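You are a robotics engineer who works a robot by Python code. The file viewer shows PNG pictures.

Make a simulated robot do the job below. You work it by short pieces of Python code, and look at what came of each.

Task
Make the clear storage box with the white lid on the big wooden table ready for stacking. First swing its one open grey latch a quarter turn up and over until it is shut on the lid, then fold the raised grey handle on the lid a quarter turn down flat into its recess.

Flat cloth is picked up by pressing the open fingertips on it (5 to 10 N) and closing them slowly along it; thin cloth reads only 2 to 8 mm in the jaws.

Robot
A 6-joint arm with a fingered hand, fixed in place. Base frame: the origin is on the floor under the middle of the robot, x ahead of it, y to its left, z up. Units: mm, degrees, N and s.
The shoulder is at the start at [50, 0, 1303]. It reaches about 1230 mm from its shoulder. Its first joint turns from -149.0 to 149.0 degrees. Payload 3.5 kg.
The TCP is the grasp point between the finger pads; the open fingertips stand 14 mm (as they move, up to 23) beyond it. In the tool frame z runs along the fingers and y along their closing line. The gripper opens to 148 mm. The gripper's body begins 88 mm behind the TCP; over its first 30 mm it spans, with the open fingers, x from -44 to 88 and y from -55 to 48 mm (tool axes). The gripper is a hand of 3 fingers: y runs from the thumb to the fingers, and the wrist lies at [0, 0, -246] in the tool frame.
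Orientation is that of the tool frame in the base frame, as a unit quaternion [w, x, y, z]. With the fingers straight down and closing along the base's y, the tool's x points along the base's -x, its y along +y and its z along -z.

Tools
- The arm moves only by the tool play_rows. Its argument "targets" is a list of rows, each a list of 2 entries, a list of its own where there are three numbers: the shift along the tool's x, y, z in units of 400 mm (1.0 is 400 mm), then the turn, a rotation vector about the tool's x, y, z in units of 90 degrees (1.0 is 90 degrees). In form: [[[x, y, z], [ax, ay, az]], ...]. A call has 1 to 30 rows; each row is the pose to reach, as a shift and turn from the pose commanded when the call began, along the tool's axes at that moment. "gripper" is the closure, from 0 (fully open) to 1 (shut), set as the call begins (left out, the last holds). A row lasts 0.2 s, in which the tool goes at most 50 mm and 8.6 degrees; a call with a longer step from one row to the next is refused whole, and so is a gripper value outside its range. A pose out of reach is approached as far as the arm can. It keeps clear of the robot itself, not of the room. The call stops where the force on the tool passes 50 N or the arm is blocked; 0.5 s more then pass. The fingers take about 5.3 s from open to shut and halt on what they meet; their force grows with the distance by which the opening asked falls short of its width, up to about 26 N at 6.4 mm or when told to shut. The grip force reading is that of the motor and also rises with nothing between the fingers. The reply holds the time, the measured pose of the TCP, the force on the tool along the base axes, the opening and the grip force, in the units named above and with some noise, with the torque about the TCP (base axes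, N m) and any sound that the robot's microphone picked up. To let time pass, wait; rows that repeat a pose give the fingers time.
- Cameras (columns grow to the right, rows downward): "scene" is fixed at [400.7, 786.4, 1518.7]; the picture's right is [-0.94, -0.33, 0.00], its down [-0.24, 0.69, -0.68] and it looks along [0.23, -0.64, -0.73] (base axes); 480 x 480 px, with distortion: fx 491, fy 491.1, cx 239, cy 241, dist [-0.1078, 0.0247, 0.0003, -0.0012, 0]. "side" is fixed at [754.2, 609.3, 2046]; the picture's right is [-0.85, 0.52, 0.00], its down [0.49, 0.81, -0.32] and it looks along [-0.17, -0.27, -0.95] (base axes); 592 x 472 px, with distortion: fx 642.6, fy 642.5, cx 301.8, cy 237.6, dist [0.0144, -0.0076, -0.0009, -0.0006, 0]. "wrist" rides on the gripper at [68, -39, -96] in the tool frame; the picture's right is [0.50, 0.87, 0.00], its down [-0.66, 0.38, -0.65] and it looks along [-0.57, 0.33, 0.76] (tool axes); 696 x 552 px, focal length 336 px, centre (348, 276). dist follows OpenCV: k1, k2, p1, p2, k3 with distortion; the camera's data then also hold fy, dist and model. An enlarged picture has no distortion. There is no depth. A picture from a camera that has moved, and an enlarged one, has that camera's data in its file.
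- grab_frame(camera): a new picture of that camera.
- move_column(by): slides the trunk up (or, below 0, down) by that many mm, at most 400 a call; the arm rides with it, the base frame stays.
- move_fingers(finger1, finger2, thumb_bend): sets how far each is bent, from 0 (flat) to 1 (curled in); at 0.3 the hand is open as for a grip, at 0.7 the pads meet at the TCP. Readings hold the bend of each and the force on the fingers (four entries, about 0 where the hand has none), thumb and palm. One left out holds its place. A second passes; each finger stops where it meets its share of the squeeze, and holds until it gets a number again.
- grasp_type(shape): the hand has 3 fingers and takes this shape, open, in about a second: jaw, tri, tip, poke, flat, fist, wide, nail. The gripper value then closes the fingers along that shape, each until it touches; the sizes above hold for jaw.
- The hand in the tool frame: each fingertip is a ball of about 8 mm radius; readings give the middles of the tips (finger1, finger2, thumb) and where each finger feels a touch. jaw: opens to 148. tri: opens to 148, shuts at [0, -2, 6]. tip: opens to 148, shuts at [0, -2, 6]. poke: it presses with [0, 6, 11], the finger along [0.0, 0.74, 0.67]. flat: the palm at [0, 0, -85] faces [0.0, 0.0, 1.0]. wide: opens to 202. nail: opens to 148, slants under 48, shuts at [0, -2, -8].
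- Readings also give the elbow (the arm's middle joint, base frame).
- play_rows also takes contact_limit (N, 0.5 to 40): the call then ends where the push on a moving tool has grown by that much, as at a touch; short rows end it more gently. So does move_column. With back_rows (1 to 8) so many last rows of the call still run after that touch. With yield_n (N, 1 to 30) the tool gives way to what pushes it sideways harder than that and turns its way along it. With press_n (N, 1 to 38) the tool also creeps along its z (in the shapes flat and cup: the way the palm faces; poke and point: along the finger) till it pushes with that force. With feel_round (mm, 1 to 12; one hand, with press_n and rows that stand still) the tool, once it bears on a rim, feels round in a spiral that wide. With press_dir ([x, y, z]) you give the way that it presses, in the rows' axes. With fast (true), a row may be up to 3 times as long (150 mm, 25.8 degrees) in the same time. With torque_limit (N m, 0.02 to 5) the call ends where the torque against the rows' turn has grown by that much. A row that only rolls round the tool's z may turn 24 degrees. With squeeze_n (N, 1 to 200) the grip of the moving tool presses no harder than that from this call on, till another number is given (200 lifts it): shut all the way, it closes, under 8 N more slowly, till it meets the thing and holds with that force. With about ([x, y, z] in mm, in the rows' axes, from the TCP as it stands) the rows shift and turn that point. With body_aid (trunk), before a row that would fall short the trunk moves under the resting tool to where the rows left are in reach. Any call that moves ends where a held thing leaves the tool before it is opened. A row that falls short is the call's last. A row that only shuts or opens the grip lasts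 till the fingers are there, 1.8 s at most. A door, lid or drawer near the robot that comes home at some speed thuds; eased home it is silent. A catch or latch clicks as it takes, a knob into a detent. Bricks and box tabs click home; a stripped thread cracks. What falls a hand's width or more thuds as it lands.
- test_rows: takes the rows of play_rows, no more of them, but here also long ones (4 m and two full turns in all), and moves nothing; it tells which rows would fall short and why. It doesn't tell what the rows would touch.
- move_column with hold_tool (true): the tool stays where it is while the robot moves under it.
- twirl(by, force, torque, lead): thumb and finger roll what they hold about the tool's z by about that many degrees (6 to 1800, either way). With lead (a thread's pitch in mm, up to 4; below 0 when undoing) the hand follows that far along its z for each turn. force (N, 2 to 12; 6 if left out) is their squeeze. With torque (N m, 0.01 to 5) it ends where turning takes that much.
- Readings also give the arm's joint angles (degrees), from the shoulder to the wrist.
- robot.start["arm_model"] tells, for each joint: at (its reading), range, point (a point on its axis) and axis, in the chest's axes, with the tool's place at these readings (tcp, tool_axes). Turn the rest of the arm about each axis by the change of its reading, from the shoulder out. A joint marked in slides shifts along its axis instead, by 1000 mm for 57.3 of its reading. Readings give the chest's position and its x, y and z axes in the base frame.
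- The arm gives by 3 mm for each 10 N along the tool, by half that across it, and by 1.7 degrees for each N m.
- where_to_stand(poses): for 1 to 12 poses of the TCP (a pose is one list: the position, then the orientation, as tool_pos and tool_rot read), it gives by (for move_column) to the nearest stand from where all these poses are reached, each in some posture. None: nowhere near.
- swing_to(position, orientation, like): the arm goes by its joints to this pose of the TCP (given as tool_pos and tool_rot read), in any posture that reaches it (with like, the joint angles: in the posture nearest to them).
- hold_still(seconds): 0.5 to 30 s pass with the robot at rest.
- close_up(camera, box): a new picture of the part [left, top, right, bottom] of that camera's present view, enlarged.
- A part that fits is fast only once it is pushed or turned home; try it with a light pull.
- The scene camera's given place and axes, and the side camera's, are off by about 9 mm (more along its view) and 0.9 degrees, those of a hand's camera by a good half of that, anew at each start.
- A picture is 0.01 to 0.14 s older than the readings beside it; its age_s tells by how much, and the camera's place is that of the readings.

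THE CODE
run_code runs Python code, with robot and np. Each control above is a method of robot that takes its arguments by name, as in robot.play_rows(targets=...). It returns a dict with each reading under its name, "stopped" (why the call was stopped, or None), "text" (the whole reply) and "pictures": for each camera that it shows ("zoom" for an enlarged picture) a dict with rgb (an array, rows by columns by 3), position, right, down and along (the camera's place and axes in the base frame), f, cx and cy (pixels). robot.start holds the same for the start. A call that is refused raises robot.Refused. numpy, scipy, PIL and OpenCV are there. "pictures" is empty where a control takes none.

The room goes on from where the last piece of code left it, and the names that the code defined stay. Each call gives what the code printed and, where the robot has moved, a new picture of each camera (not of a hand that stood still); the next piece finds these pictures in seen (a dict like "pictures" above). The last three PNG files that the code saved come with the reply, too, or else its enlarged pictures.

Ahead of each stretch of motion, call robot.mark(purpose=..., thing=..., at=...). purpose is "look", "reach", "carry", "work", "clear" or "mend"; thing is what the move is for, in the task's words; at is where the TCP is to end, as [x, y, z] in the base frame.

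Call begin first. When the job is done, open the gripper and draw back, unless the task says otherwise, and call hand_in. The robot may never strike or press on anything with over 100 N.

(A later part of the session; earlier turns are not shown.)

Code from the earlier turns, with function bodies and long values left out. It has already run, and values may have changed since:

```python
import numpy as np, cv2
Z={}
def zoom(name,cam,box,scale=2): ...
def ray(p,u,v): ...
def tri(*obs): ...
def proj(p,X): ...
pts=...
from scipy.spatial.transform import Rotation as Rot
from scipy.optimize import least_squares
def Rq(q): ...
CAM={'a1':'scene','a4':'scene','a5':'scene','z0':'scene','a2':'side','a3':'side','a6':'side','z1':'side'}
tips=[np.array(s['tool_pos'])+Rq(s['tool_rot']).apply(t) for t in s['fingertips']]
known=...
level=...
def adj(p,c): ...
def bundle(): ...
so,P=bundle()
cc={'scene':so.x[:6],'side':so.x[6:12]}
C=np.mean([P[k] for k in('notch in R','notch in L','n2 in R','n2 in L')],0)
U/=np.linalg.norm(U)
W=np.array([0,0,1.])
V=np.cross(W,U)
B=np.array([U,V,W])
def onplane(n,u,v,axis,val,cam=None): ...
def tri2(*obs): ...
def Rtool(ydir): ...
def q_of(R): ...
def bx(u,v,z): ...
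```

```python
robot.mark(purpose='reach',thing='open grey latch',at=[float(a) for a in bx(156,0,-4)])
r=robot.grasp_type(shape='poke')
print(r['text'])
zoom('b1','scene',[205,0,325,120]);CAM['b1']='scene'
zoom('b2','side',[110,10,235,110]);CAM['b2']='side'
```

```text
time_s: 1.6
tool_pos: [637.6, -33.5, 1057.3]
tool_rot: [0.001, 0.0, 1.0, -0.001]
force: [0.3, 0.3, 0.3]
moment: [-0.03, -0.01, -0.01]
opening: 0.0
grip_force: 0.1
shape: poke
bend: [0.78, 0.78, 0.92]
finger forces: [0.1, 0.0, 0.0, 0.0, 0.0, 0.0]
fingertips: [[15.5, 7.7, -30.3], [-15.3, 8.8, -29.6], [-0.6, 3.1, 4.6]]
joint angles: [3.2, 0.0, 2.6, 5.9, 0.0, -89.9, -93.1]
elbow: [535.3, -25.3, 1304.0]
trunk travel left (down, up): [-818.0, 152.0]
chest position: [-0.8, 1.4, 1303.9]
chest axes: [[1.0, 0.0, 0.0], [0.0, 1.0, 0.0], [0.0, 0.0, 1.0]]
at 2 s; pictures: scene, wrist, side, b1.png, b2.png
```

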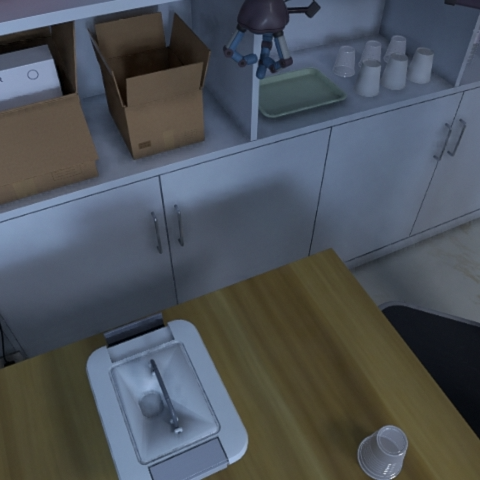

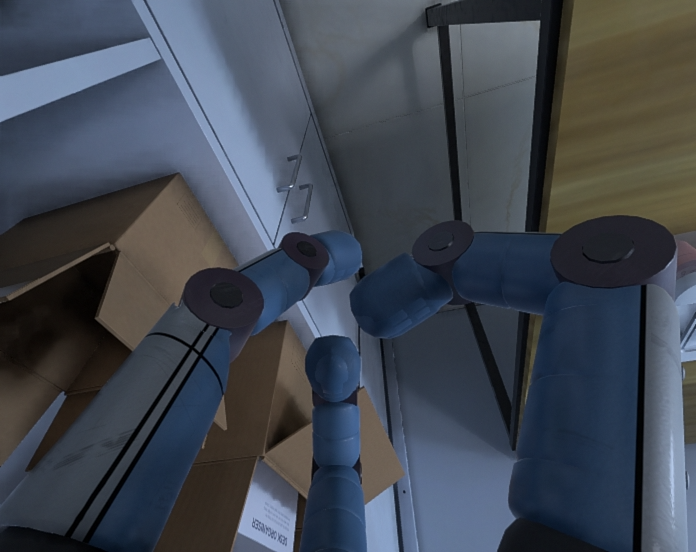

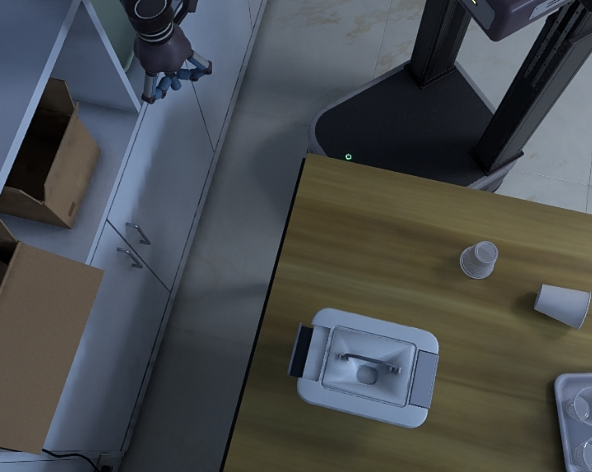

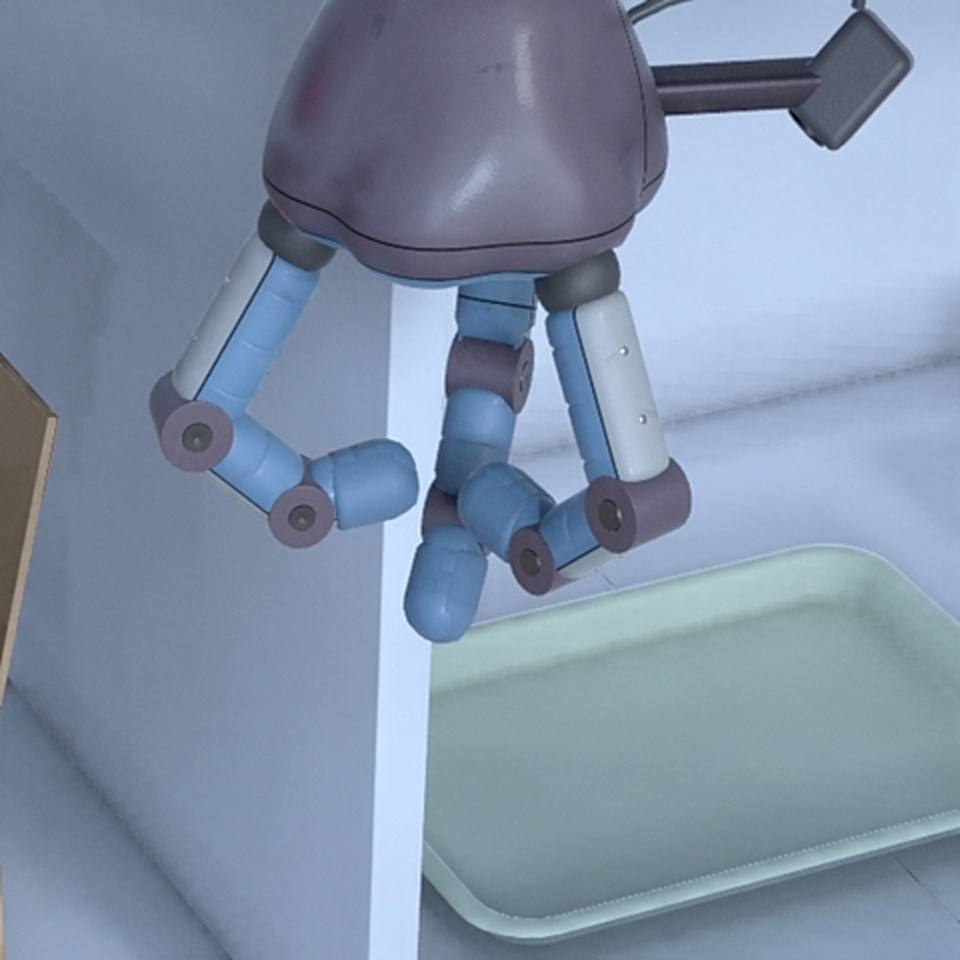

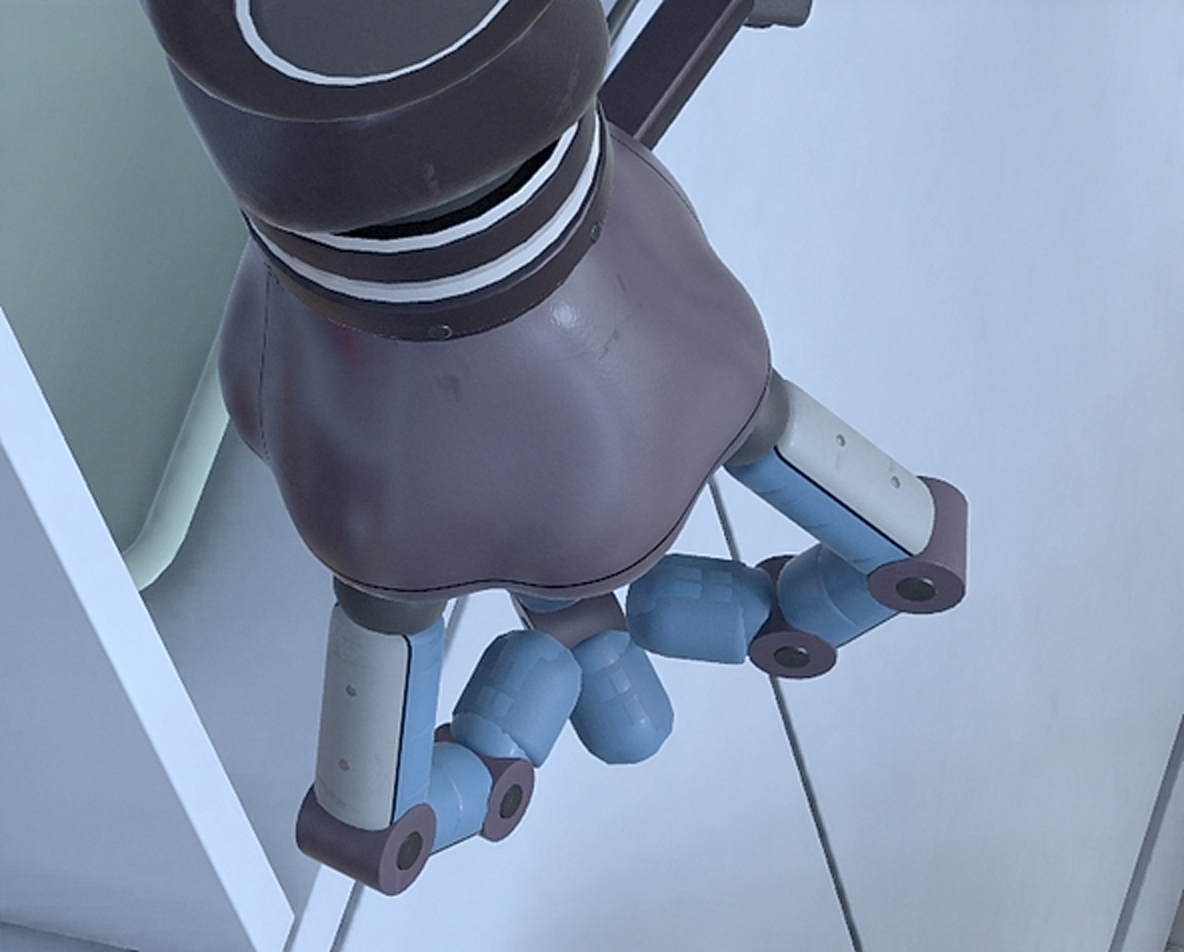

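```python
BALL=np.array([-0.3,3.1,4.6]);WR=np.array([0,0,-246.])
def ori(yaw,tilt):
    # yaw: deg of tool y from base +y; tilt: horizontal vector (deg) toward which the fingers lean
    R0=Rtool([-np.sin(np.radians(yaw)),np.cos(np.radians(yaw)),0])
    return Rot.from_rotvec(np.radians(np.cross(-W,np.array(tilt,float))))*R0
def pose_ball(xy,R,wz):
    p=np.array([xy[0],xy[1],0.])-R.apply(BALL)
    p[2]=wz-R.apply(WR)[2]
    return p,R
def rows_of(poses,base):
    p0,R0=base
    return [[(R0.inv().apply(p-p0)/400).tolist(),(np.degrees((R0.inv()*R).as_rotvec())/90).tolist()] for p,R in poses]
def meas(r): return np.array(r['tool_pos']),Rq(r['tool_rot'])
def wz_of(pose): return (pose[0]+pose[1].apply(WR))[2]
def rep(r):
    p,R=meas(r);b=p+R.apply(r['fingertips'][2])
    print('t',r['time_s'],'stop',r['stopped'],'ball',B@(b-C),'F',B@np.array(r['force']),'ff',r['finger forces'],'tip',r['fingertips'][2],'wz',round(wz_of((p,R)),1),'chest',r['chest position'][2],r['joint angles'])
YAW=np.degrees(np.arctan2(U[0],-U[1]));print(YAW)
cmd=(np.array(r['tool_pos']),ori(0,[0,0,0]))
wz=wz_of(cmd)
b0=cmd[0]+cmd[1].apply(BALL);b1=bx(160,0,0)
N=17
ss=[0.5-0.5*np.cos(np.pi*(i+1)/N) for i in range(N)]
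poses=[pose_ball(b0+(b1-b0)*t,ori(YAW*t,U*10*t),wz) for t in ss]
rows=rows_of(poses,cmd)
t=robot.test_rows(targets=rows)['text'];print(t)
if 'would fall short' not in t:
    r=robot.play_rows(targets=rows);cmd=poses[-1];print(r['text']);rep(r);print(cmd[0])
```

```text
44.86554190996317
every row is in reach
fingertips at the last pose, as now bent (base frame): [[683.0, 425.0, 1089.0], [703.0, 447.0, 1089.0], [701.0, 428.0, 1055.0]]
time_s: 5.6
tool_pos: [702.8, 426.2, 1060.6]
tool_rot: [0.034, -0.378, 0.922, -0.08]
force: [-0.6, 0.0, -0.9]
moment: [-0.02, 0.0, -0.03]
opening: 0.0
grip_force: 0.0
shape: poke
bend: [0.78, 0.78, 0.9]
finger forces: [0.0, 0.1, 0.0, 0.0, 0.1, 0.0]
fingertips: [[15.9, 8.9, -31.5], [-16.9, 8.9, -33.1], [0.1, -0.1, 5.7]]
joint angles: [-36.2, 0.0, 8.1, 10.9, -9.8, -88.5, -98.4]
elbow: [594.0, 396.7, 1306.1]
joints allow a turn about the tool's z of: [270.0, -70.0]
trunk travel left (down, up): [-818.0, 152.0]
chest position: [-0.8, 1.5, 1304.1]
chest axes: [[1.0, 0.0, 0.0], [0.0, 1.0, -0.0002], [0.0, 0.0002, 1.0]]
t 5.6 stop None ball [162.5  -0.  191.8] F [-0.4 -0.4 -0.9] ff [0.0, 0.1, 0.0, 0.0, 0.1, 0.0] tip [0.1, -0.1, 5.7] wz 1302.9 chest 1304.1 [-36.2, 0.0, 8.1, 10.9, -9.8, -88.5, -98.4]
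[ 703.1  425.3 1061. ]
at 6 s; pictures: scene, wrist, side
```

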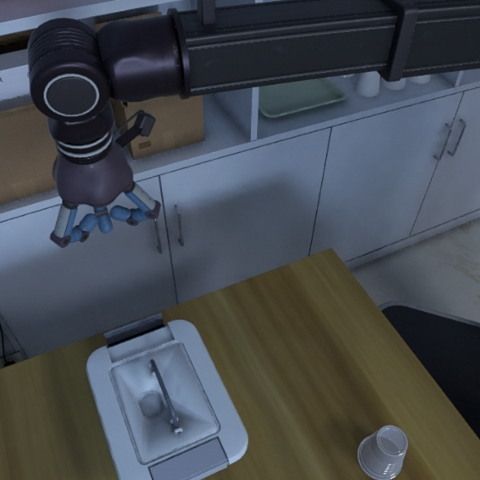

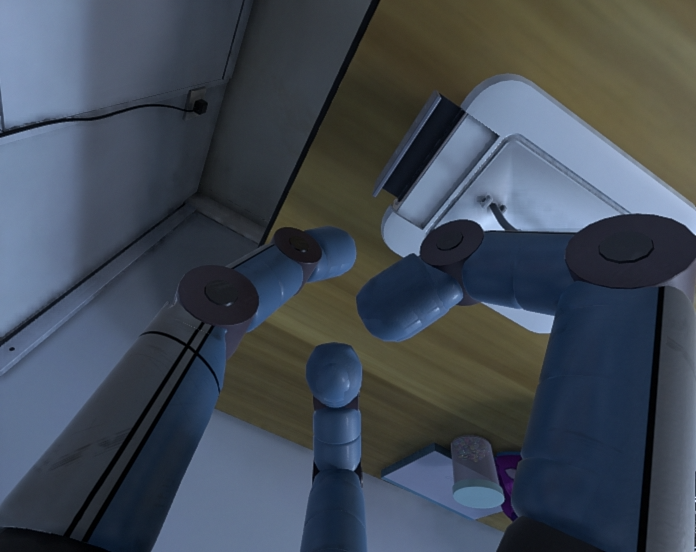

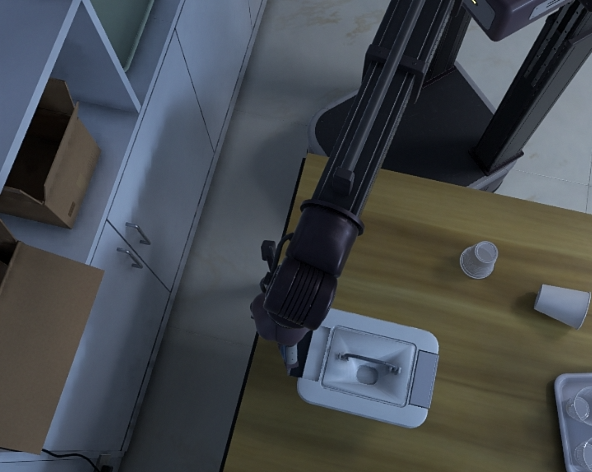

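```python
BALL=np.array([0,0,5.7])
r1=r
zoom('w1','wrist',[355,70,545,230])
zoom('c1','scene',[45,160,165,280]);CAM['c1']='scene'
for k in ['latch tip R','latch tip L','latch inner R','latch inner L','notch in R','notch in L','notch out R','notch out L']:
    print(k,proj(Z['w1'],P[k]))
p,R=meas(r)
for t in r['fingertips']: print(proj(adj(Z['c1'],cc['scene']),p+R.apply(t)))
print(Z['w1']['f'],Z['c1']['f'])
```

```text
latch tip R [628.7 196.5]
latch tip L [173.8 863.1]
latch inner R [624.9 171.3]
latch inner L [201.8 793.6]
notch in R [1032.3  461.3]
notch in L [ 501.6 1092. ]
notch out R [804.5 295.6]
notch out L [300.7 967.9]
[569.6 426.3]
[362.7 480.4]
[489.4 544.9]
2315.8 3818.8
at 6 s; pictures: w1.png, c1.png
```

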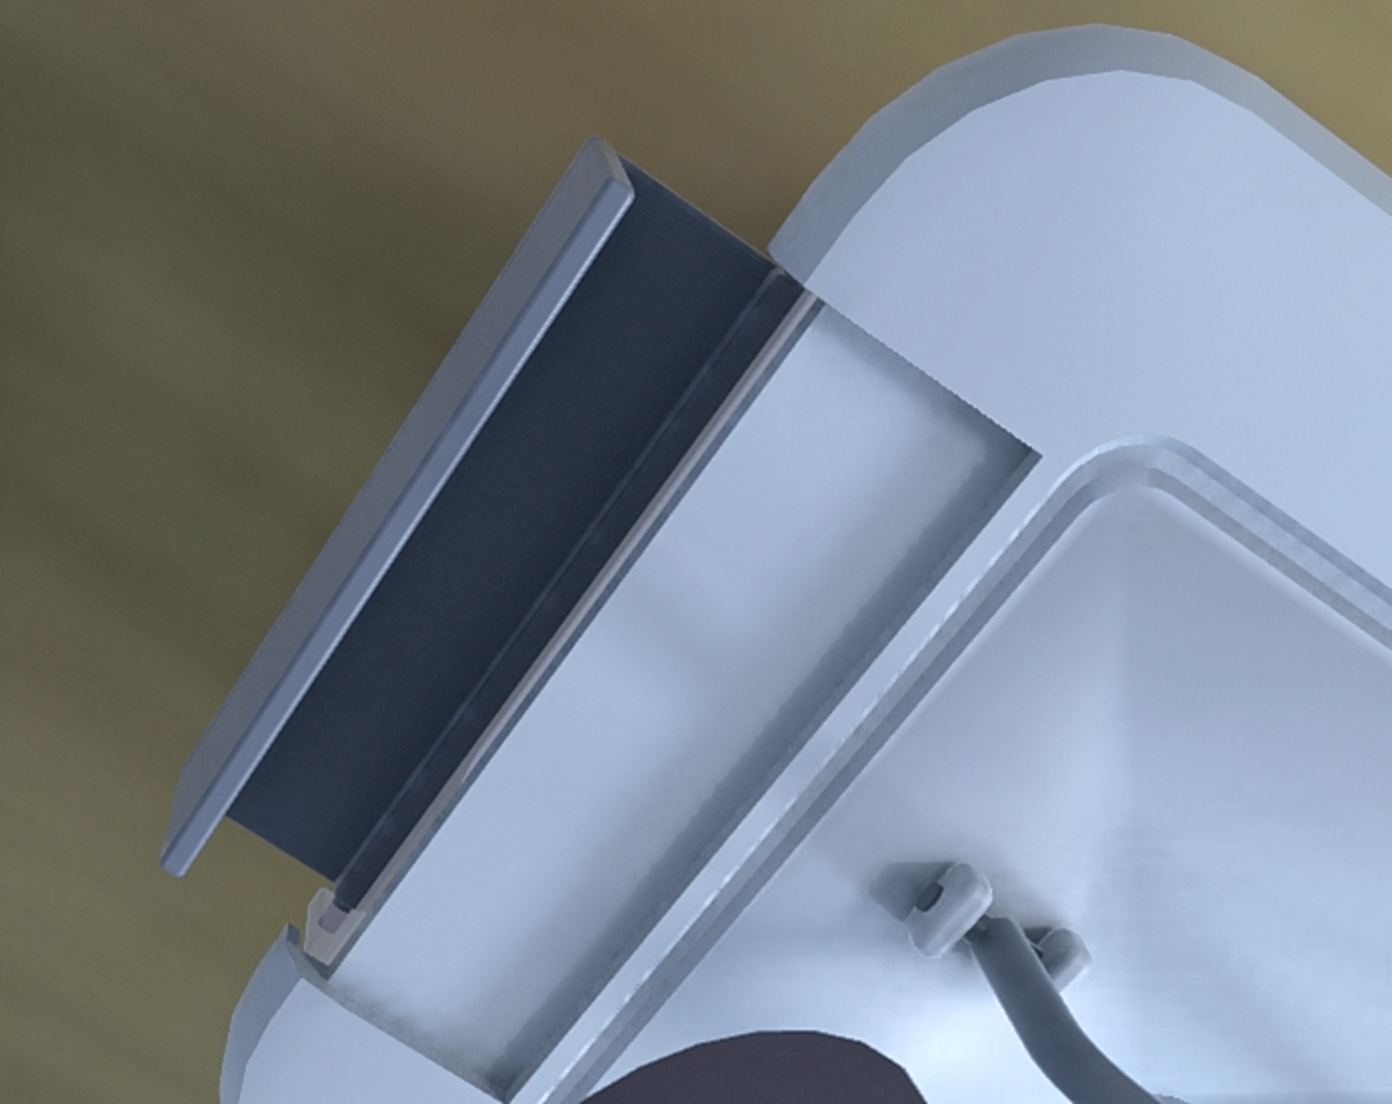

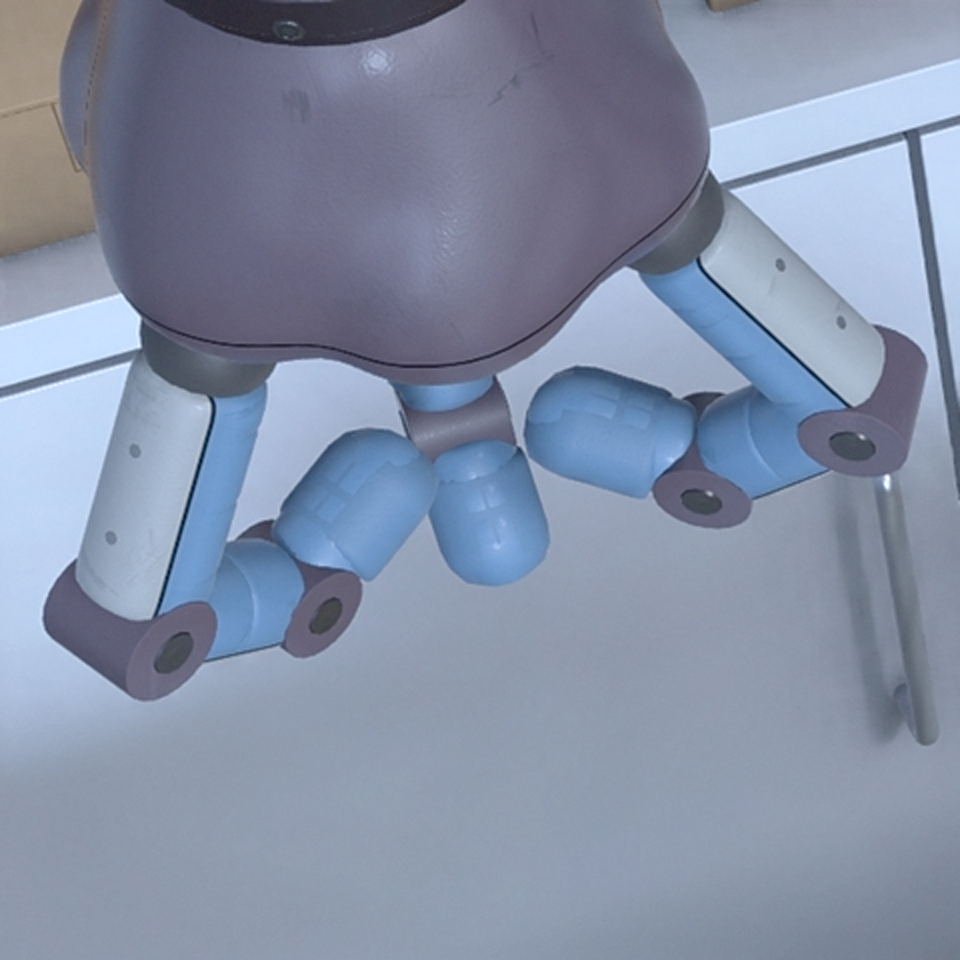

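```python
Z['w0']=robot.start['pictures']['wrist'];Z['w1f']=seen['wrist']
WPOSE={'w0':meas(robot.start),'w1f':meas(r1),'w1':meas(r1)}
for n in WPOSE: CAM[n]='wrist'
def adjn(n,c):
    if CAM[n]!='wrist': return adj(Z[n],c[CAM[n]])
    R=WPOSE[n][1];k=c['wrist']
    return adj(Z[n],np.r_[R.apply(k[:3]),R.apply(k[3:])])
def tipsof(r):
    p,R=meas(r);return [p+R.apply(t) for t in r['fingertips']]
t1=tipsof(r1)
known+=[(t1[0],('c1',578,421)),(t1[1],('c1',378,480)),(t1[2],('c1',494,533)),
 (t1[0],('w1f',393,304)),(t1[1],('w1f',334,370)),(t1[2],('w1f',329,253)),
 (tips[0],('w0',586,143)),(tips[1],('w0',340,379)),(tips[2],('w0',72,152))]
for k,uv in {'latch tip R':(622,186),'latch tip L':(173,868),'notch in R':(1042,456),'notch in L':(506,1104),'notch out R':(805,287),'notch out L':(299,977),'latch inner R':(620,155),'floor out L':(329,981)}.items():
    pts[k]=tuple(pts[k])+(('w1',)+uv,)
pts['lug1 out']=(('a8',235,366),('w1',957,912))
def bundle3():
    names=list(pts)
    x0=np.r_[np.zeros(18),np.concatenate([P[k] if k in P else tri(*pts[k])[0] for k in names])]
    def res(x):
        c={'scene':x[:6],'side':x[6:12],'wrist':x[12:18]};Q=dict(zip(names,x[18:].reshape(-1,3)))
        A={n:adjn(n,c) for n in CAM}
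        r=[]
        for k in c:
            f=0.6 if k=='wrist' else 1
            r+=list(c[k][:3]/6/f)+list(c[k][3:]/0.55/f)
        def e(X,o,sig):
            p=A[o[0]];d=np.linalg.norm(X-p['position'])
            return list((proj(p,X)-o[1:])*d/p['f']/sig)
        for X,o in known: r+=e(X,o,1.2)
        for k in names:
            for o in pts[k]: r+=e(Q[k],o,0.5)
        for L in level:
            z=np.array([Q[k][2] for k in L]);r+=list((z-z.mean())/0.4)
        return np.array(r)
    so=least_squares(res,x0)
    return so,dict(zip(names,so.x[18:].reshape(-1,3)))
def refit():
    global so,P,cc,C,U,V,B
    so,P=bundle3()
    cc={'scene':so.x[:6],'side':so.x[6:12],'wrist':so.x[12:18]}
    print(so.x[:18],so.cost,np.sqrt(np.diag(np.linalg.inv(so.jac.T@so.jac)))[18:21])
    C=np.mean([P[k] for k in('notch in R','notch in L','n2 in R','n2 in L')],0)
    U=(P['notch in R']+P['notch in L']-P['n2 in R']-P['n2 in L']);U[2]=0;U/=np.linalg.norm(U);V=np.cross(W,U);B=np.array([U,V,W])
    print(C,U*100)
    for k in P: print(k,B@(P[k]-C))
refit()
def onplane(n,u,v,axis,val):
    o,d=ray(adjn(n,cc),u,v);o=B@(o-C);d=B@d
    return o+d*(val-o[axis])/d[axis]
print('pin',onplane('w1',340,907,1,47.5),onplane('w1',328,926,1,51),'outer corner',onplane('w1',590,135,1,-47.5),'side plate end',onplane('w1',776,268,1,-47.5),onplane('w1',337,885,1,47.5))
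rep(r)
```

```text
[-9.   1.   4.3  0.4  0.8  0.3  3.3  2.6 -1.   0.1 -0.7 -0.  -3.   6.1
  4.4 -0.   0.1  0.4] 30.976052618075308 [0.8 0.8 1.5]
[587.4 544.6 864.3] [ 70.7 -70.7   0. ]
latch tip R [139.1 -47.5  -2.4]
latch tip L [139.   47.5  -2.3]
latch inner R [137.2 -47.6 -31.4]
latch inner L [137.2  47.8 -31.5]
notch in R [ 82.4 -49.9   0. ]
notch in L [82.3 49.9  0.1]
notch out R [116.1 -49.8  -0.2]
notch out L [116.4  50.1  -0.3]
floor out R [112.3 -49.7  -4.4]
floor out L [112.   49.4  -3.3]
n2 in R [-82.3 -49.9  -0.1]
n2 in L [-82.3  49.9  -0. ]
l2 tip R [-84.6 -47.7  -0.3]
l2 tip L [-84.5  47.9  -0.2]
l2 seam R [-116.5  -47.8   -0.3]
l2 out R [-120.3  -47.6    0.2]
h ring2 [-24.8  -3.9  43.9]
h ring1 [24.3 -3.6 45.6]
lug2 out [-54.7  -4.    5. ]
lug2 in [-38.5  -3.8   5.1]
lug1 out [54.3 -4.5  4.8]
pin [112.2  47.5 -24.5] [111.9  51.  -25. ] outer corner [141.6 -47.5 -32.1] side plate end [113.6 -47.5 -31.4] [112.9  47.5 -31.6]
t 5.6 stop None ball [166.4  -2.2 190.7] F [-0.4 -0.4 -0.9] ff [0.0, 0.1, 0.0, 0.0, 0.1, 0.0] tip [0.1, -0.1, 5.7] wz 1302.9 chest 1304.1 [-36.2, 0.0, 8.1, 10.9, -9.8, -88.5, -98.4]
at 6 s; pictures: none, as the robot has not moved
```

```python
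robot.mark(purpose='reach',thing='open grey latch',at=[float(a) for a in cmd[0]+[0,0,-200]])
r=robot.move_column(by=-200)
cmd=(cmd[0]+[0,0,-200],cmd[1])
print(r['text']);rep(r);r2=r
zoom('w2','wrist',[230,30,560,330])
zoom('c2','scene',[65,240,195,370]);CAM['c2']='scene'
CAM['w2']='wrist';WPOSE['w2']=meas(r)
for k in ['latch tip R','latch tip L','latch inner R','latch inner L','notch in R','notch in L','notch out R','notch out L']:
    print(k,proj(adjn('w2',cc),P[k]))
for t in tipsof(r): print(proj(adjn('c2',cc),t),proj(adjn('w2',cc),t))
```

```text
time_s: 8.2
tool_pos: [702.3, 425.6, 861.2]
tool_rot: [0.034, -0.378, 0.922, -0.08]
force: [-0.3, -0.3, 0.9]
moment: [0.03, 0.0, -0.03]
opening: 0.0
grip_force: 0.1
shape: poke
bend: [0.78, 0.78, 0.9]
finger forces: [0.1, 0.0, 0.1, 0.1, 0.0, 0.0]
fingertips: [[15.9, 8.9, -31.5], [-16.9, 8.9, -33.1], [0.1, -0.1, 5.7]]
joint angles: [-36.2, 0.0, 8.1, 10.9, -9.8, -88.5, -98.4]
elbow: [592.6, 397.1, 1102.1]
trunk travel left (down, up): [-618.0, 352.0]
chest position: [0.8, 0.2, 1103.6]
chest axes: [[1.0, 0.0, 0.0], [0.0, 1.0, -0.0001], [0.0, 0.0001, 1.0]]
t 8.2 stop None ball [166.5  -3.   -8.7] F [-0.  -0.4  0.9] ff [0.1, 0.0, 0.1, 0.1, 0.0, 0.0] tip [0.1, -0.1, 5.7] wz 1103.5 chest 1103.6 [-36.2, 0.0, 8.1, 10.9, -9.8, -88.5, -98.4]
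latch tip R [1053.3  622.3]
latch tip L [ 477.7 1244. ]
latch inner R [1011.5  511.5]
latch inner L [ 525.3 1084.6]
notch in R [1613.5  967.2]
notch in L [ 846.3 1456. ]
notch out R [1310.9  762.8]
notch out L [ 622.4 1345.6]
[555.8 459.1] [ 698.1 1020.2]
[406.  508.3] [ 475.1 1270.3]
[489.3 521.8] [487.9 810.8]
at 8 s; pictures: scene, wrist, side, w2.png, c2.png
```

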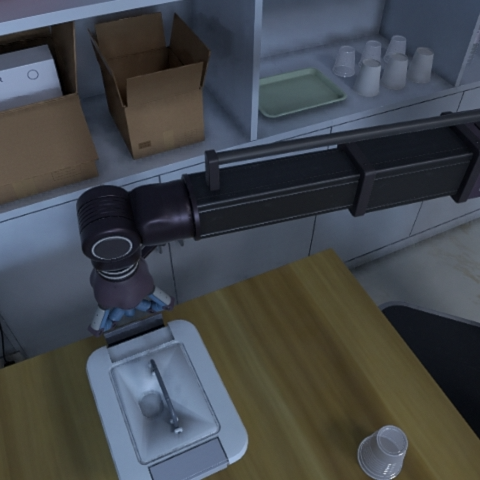

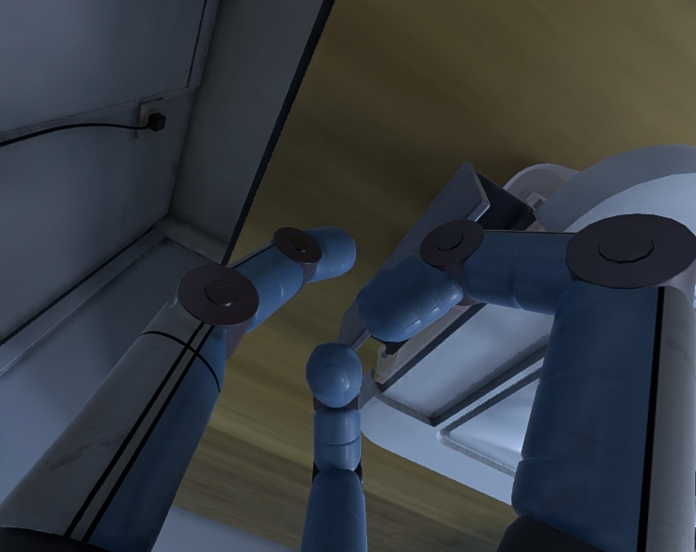

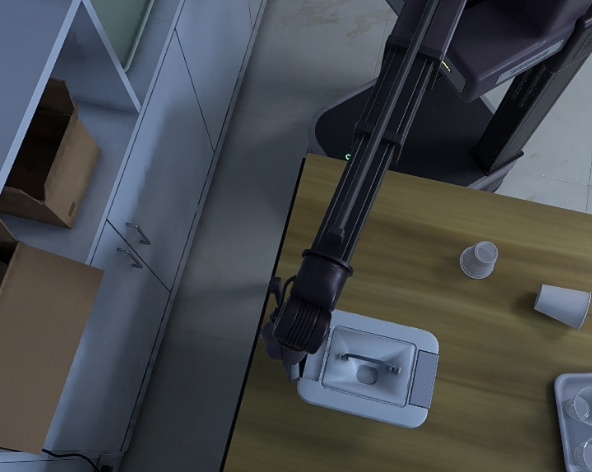

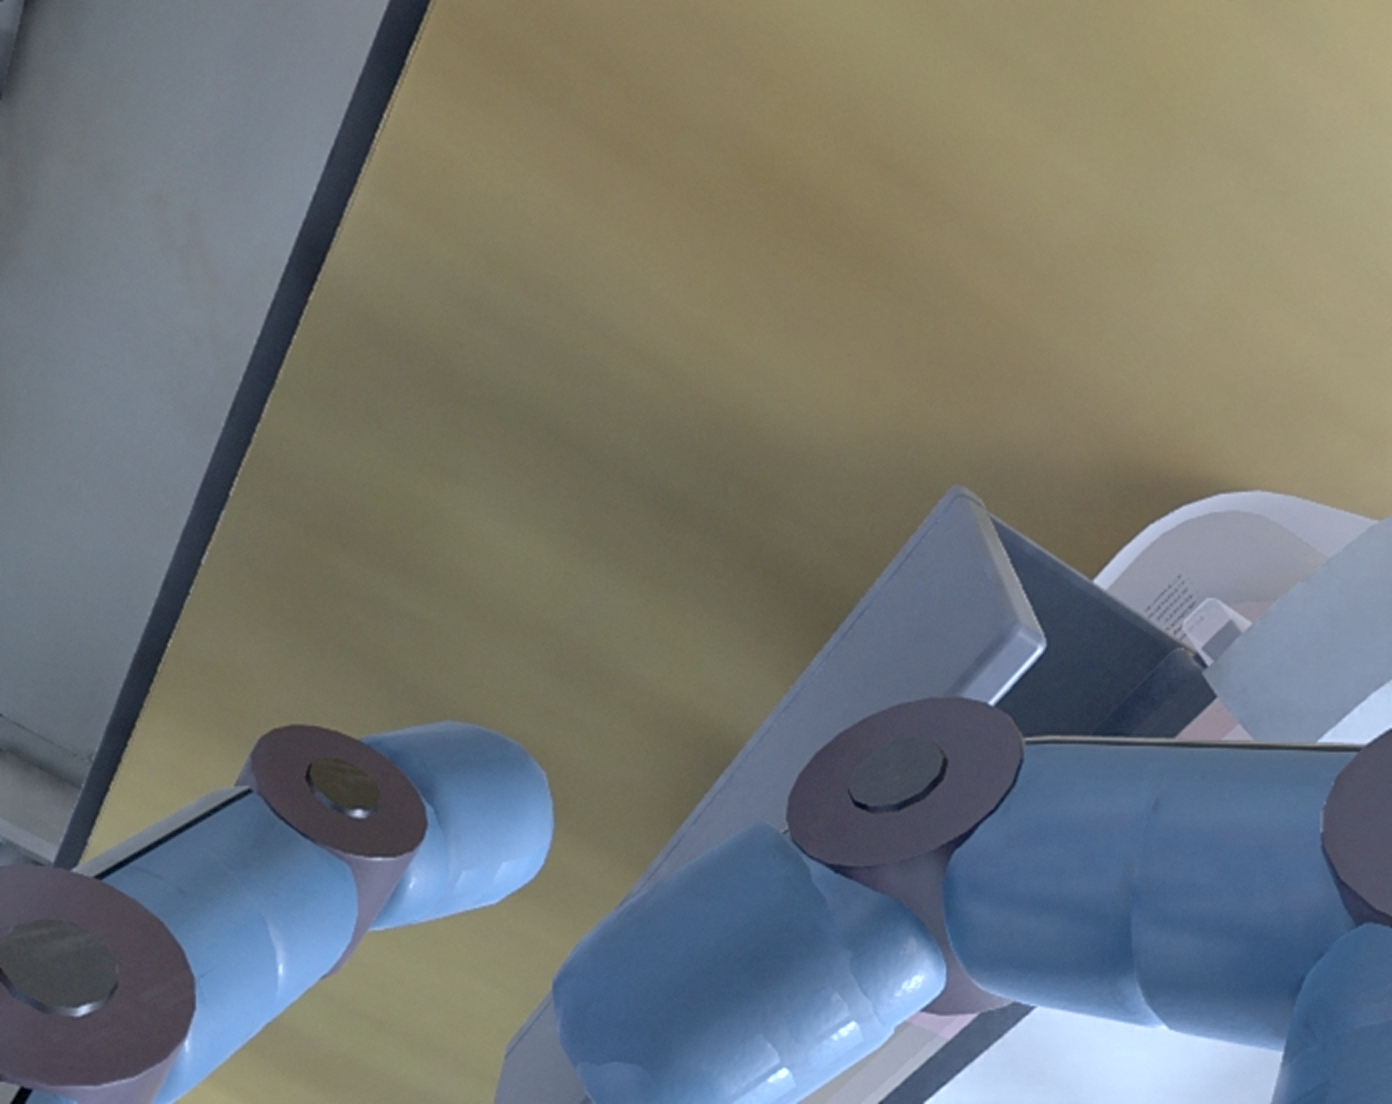

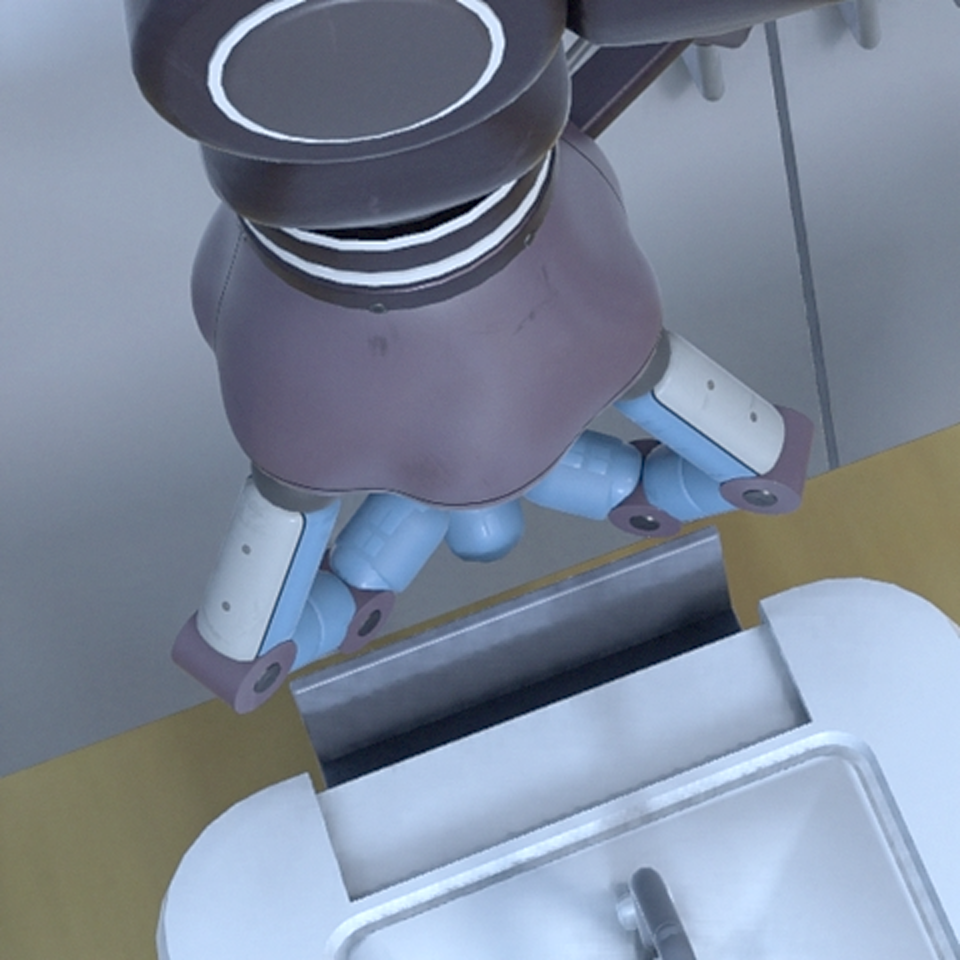

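```python
Z['w2f']=seen['wrist'];CAM['w2f']='wrist';WPOSE['w2f']=meas(r2)
for k,o in {'latch tip R':('w2',1036,638),'latch inner R':('w2',992,516),'notch in L':('w2f',433.5,427),'notch out L':('w2f',372,394)}.items():
    pts[k]=tuple(pts[k])+(o,)
t2=tipsof(r2)
known+=[(t2[2],('c2',483,525)),(t2[2],('w2',472,812))]
refit();rep(r)
print('pin',onplane('w2',1222,636,1,-51),onplane('w2',1203,655,1,-47.5),'corner',onplane('w2',957,487,1,-47.5),'tip outer',onplane('w2',1022,625,1,-47.5))
def tri3(*obs):
    A=np.zeros((3,3));b=np.zeros(3);rs=[]
    for n,u,v in obs:
        o,d=ray(adjn(n,cc),u,v);M=np.eye(3)-np.outer(d,d);A+=M;b+=M@o;rs.append((o,M))
    x=np.linalg.solve(A,b)
    return B@(x-C),[round(float(np.linalg.norm(M@(x-o))),1) for o,M in rs]
print('corner',tri3(('w2',957,487),('w1',592,137)))
zoom('w2b','wrist',[330,310,470,440]);CAM['w2b']='wrist';WPOSE['w2b']=meas(r2)
```

```text
[-9.2  1.2  3.1  0.4  0.7  0.3  2.3  2.5 -1.2  0.1 -0.8 -0.1 -1.9  6.8
  4.4  0.2 -0.2  0.5] 37.392509098314356 [0.5 0.5 0.9]
[588.1 544.5 864.5] [ 70.7 -70.8   0. ]
latch tip R [139.  -47.3  -1.9]
latch tip L [138.9  47.4  -2. ]
latch inner R [137.4 -47.4 -31.6]
latch inner L [137.1  47.8 -31.3]
notch in R [ 82.4 -49.8  -0. ]
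notch in L [82.1 49.8  0.2]
notch out R [116.1 -49.8  -0.2]
notch out L [116.4  50.   -0.5]
floor out R [112.3 -49.7  -4.5]
floor out L [111.9  49.4  -3.1]
n2 in R [-82.2 -49.9  -0.1]
n2 in L [-82.3  49.9  -0.1]
l2 tip R [-84.6 -47.7  -0.4]
l2 tip L [-84.5  47.8  -0.3]
l2 seam R [-116.4  -47.8   -0.4]
l2 out R [-120.2  -47.6    0. ]
h ring2 [-24.8  -3.9  43.7]
h ring1 [24.2 -3.6 45.4]
lug2 out [-54.6  -4.    4.9]
lug2 in [-38.4  -3.8   4.9]
lug1 out [54.3 -4.5  4.5]
t 8.2 stop None ball [165.9  -3.4  -8.9] F [ 0.  -0.4  0.9] ff [0.1, 0.0, 0.1, 0.1, 0.0, 0.0] tip [0.1, -0.1, 5.7] wz 1103.5 chest 1103.6 [-36.2, 0.0, 8.1, 10.9, -9.8, -88.5, -98.4]
pin [115.3 -51.  -24.5] [111.2 -47.5 -31.8] corner [142.2 -47.5 -31.9] tip outer [141.  -47.5  -0.5]
corner (array([140.9, -46.9, -36.1]), [0.1, 0.1])
at 8 s; pictures: w2b.png
```

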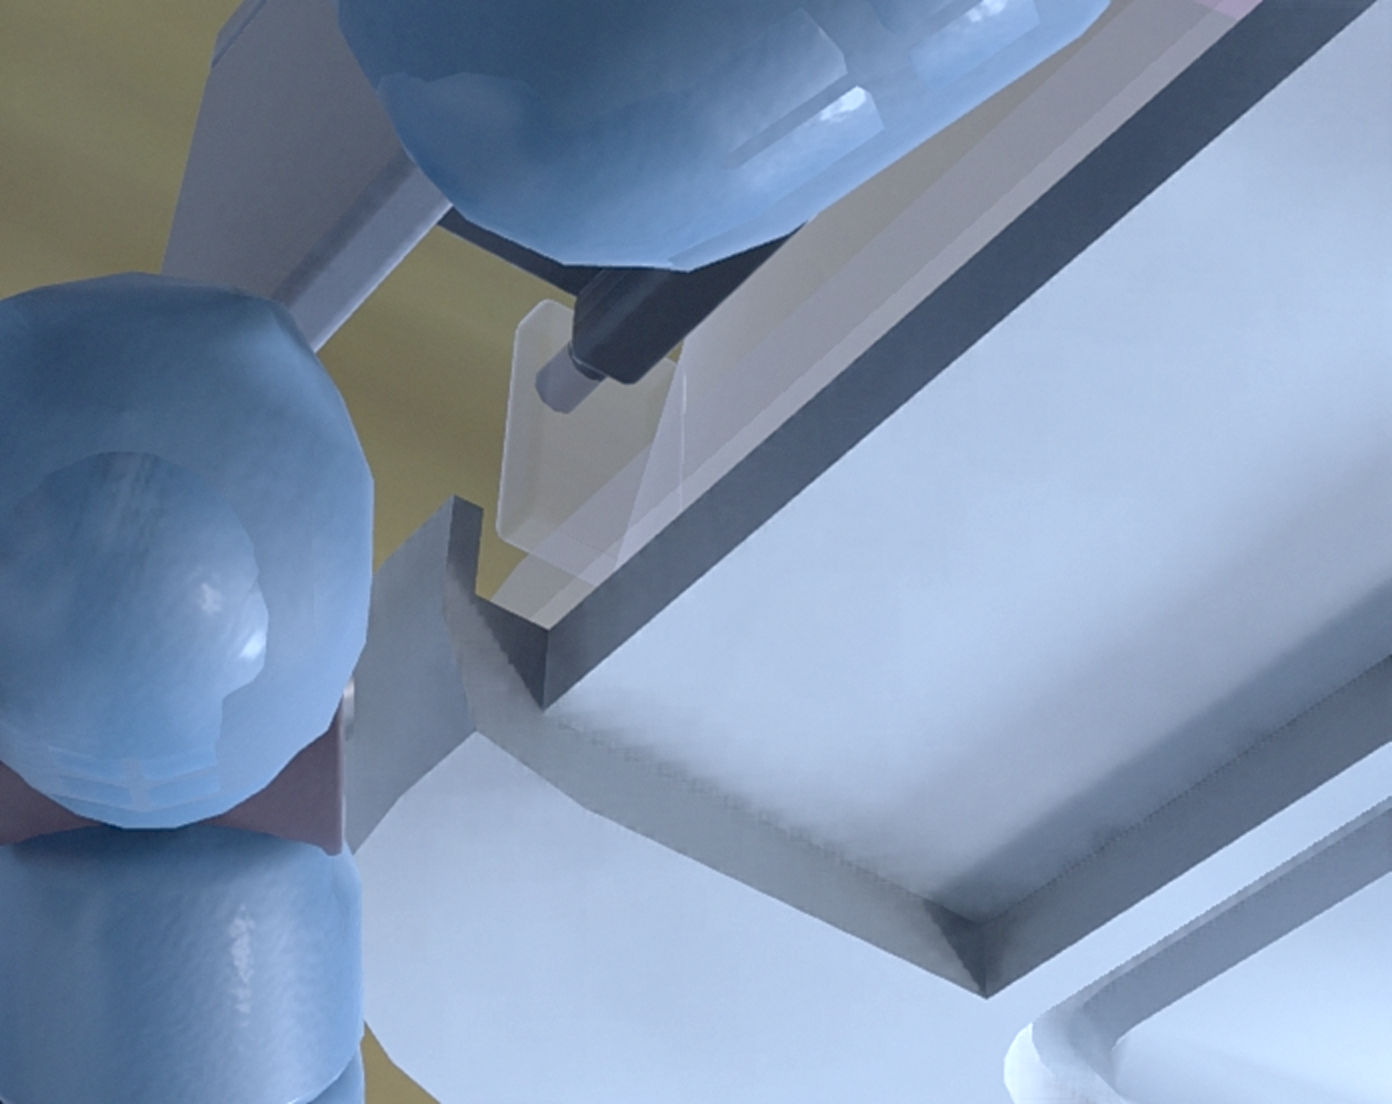

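```python
YAW=np.degrees(np.arctan2(U[0],-U[1]))
cmd=(np.array(r['tool_pos']),cmd[1]);wz=wz_of(cmd)
def pose_uvz(u,v,z,yaw,tdir,wz):
    X=bx(u,v,z);a=np.degrees(np.arccos(min(1,(wz-X[2])/251.7)))
    return pose_ball(X,ori(yaw,np.array(tdir)*a),wz)
def latch_pt(th,s=20,d=36.5):
    t=np.radians(th);return 112.5+d*np.sin(t)-s*np.cos(t),-28.3+d*np.cos(t)+s*np.sin(t)
path=[(161,-8.7),(156.5,-8.5),(152.5,-8.4)]+[latch_pt(t) for t in np.linspace(90,0,15)]
poses=[pose_uvz(u,-3,z,YAW,U,wz) for u,z in path]
rows=rows_of(poses,cmd)
t=robot.test_rows(targets=rows)['text'];print(t)
if 'would fall short' not in t:
    robot.mark(purpose='work',thing='open grey latch',at=[float(a) for a in poses[-1][0]])
    r=robot.play_rows(targets=rows,contact_limit=12);print(r['text']);rep(r);print(poses[-1][0])
    if not r['stopped']: cmd=poses[-1]
    r3=r
    zoom('w3','wrist',[230,80,560,380]);CAM['w3']='wrist';WPOSE['w3']=meas(r)
    zoom('c3','scene',[75,280,205,410]);CAM['c3']='scene'
```

```text
every row is in reach
fingertips at the last pose, as now bent (base frame): [[624.0, 482.0, 903.0], [646.0, 505.0, 903.0], [652.0, 477.0, 872.0]]
time_s: 12.7
tool_pos: [651.6, 477.6, 879.5]
tool_rot: [0.083, -0.374, 0.903, -0.193]
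force: [1.1, -2.1, 10.1]
moment: [-0.11, -0.07, 0.01]
opening: 0.0
grip_force: 0.1
shape: poke
bend: [0.78, 0.78, 0.88]
finger forces: [0.0, 0.0, 0.0, 0.0, 10.2, 0.1]
fingertips: [[15.9, 8.9, -31.5], [-16.9, 8.9, -33.1], [-0.2, -1.8, 6.7]]
touch: [-, -, [1.1, -1.0, 15.8]]
joint angles: [-46.0, 0.0, 7.8, 10.6, -24.3, -90.1, -89.1]
elbow: [510.2, 478.6, 1107.3]
joints allow a turn about the tool's z of: [260.0, -80.0]
trunk travel left (down, up): [-618.0, 352.0]
chest position: [-0.2, 0.6, 1102.6]
chest axes: [[1.0, -0.0002, 0.0006], [0.0002, 1.0, 0.0005], [-0.0006, -0.0005, 1.0]]
heard: click
stopped in row 18: the force on the tool changed by as much as was asked; the commanded pose now lies on the row's line, as far along as the tool got
t 12.7 stop stopped in row 18: the force on the tool changed by as much as was asked; the commanded pose now lies on the row's line, as far along as the tool got ball [96.6 -2.2  9.6] F [ 2.3 -0.7 10.1] ff [0.0, 0.0, 0.0, 0.0, 10.2, 0.1] tip [-0.2, -1.8, 6.7] wz 1103.8 chest 1102.6 [-46.0, 0.0, 7.8, 10.6, -24.3, -90.1, -89.1]
[649.8 478.6 878. ]
at 13 s; pictures: scene, wrist, side, w3.png, c3.png
```

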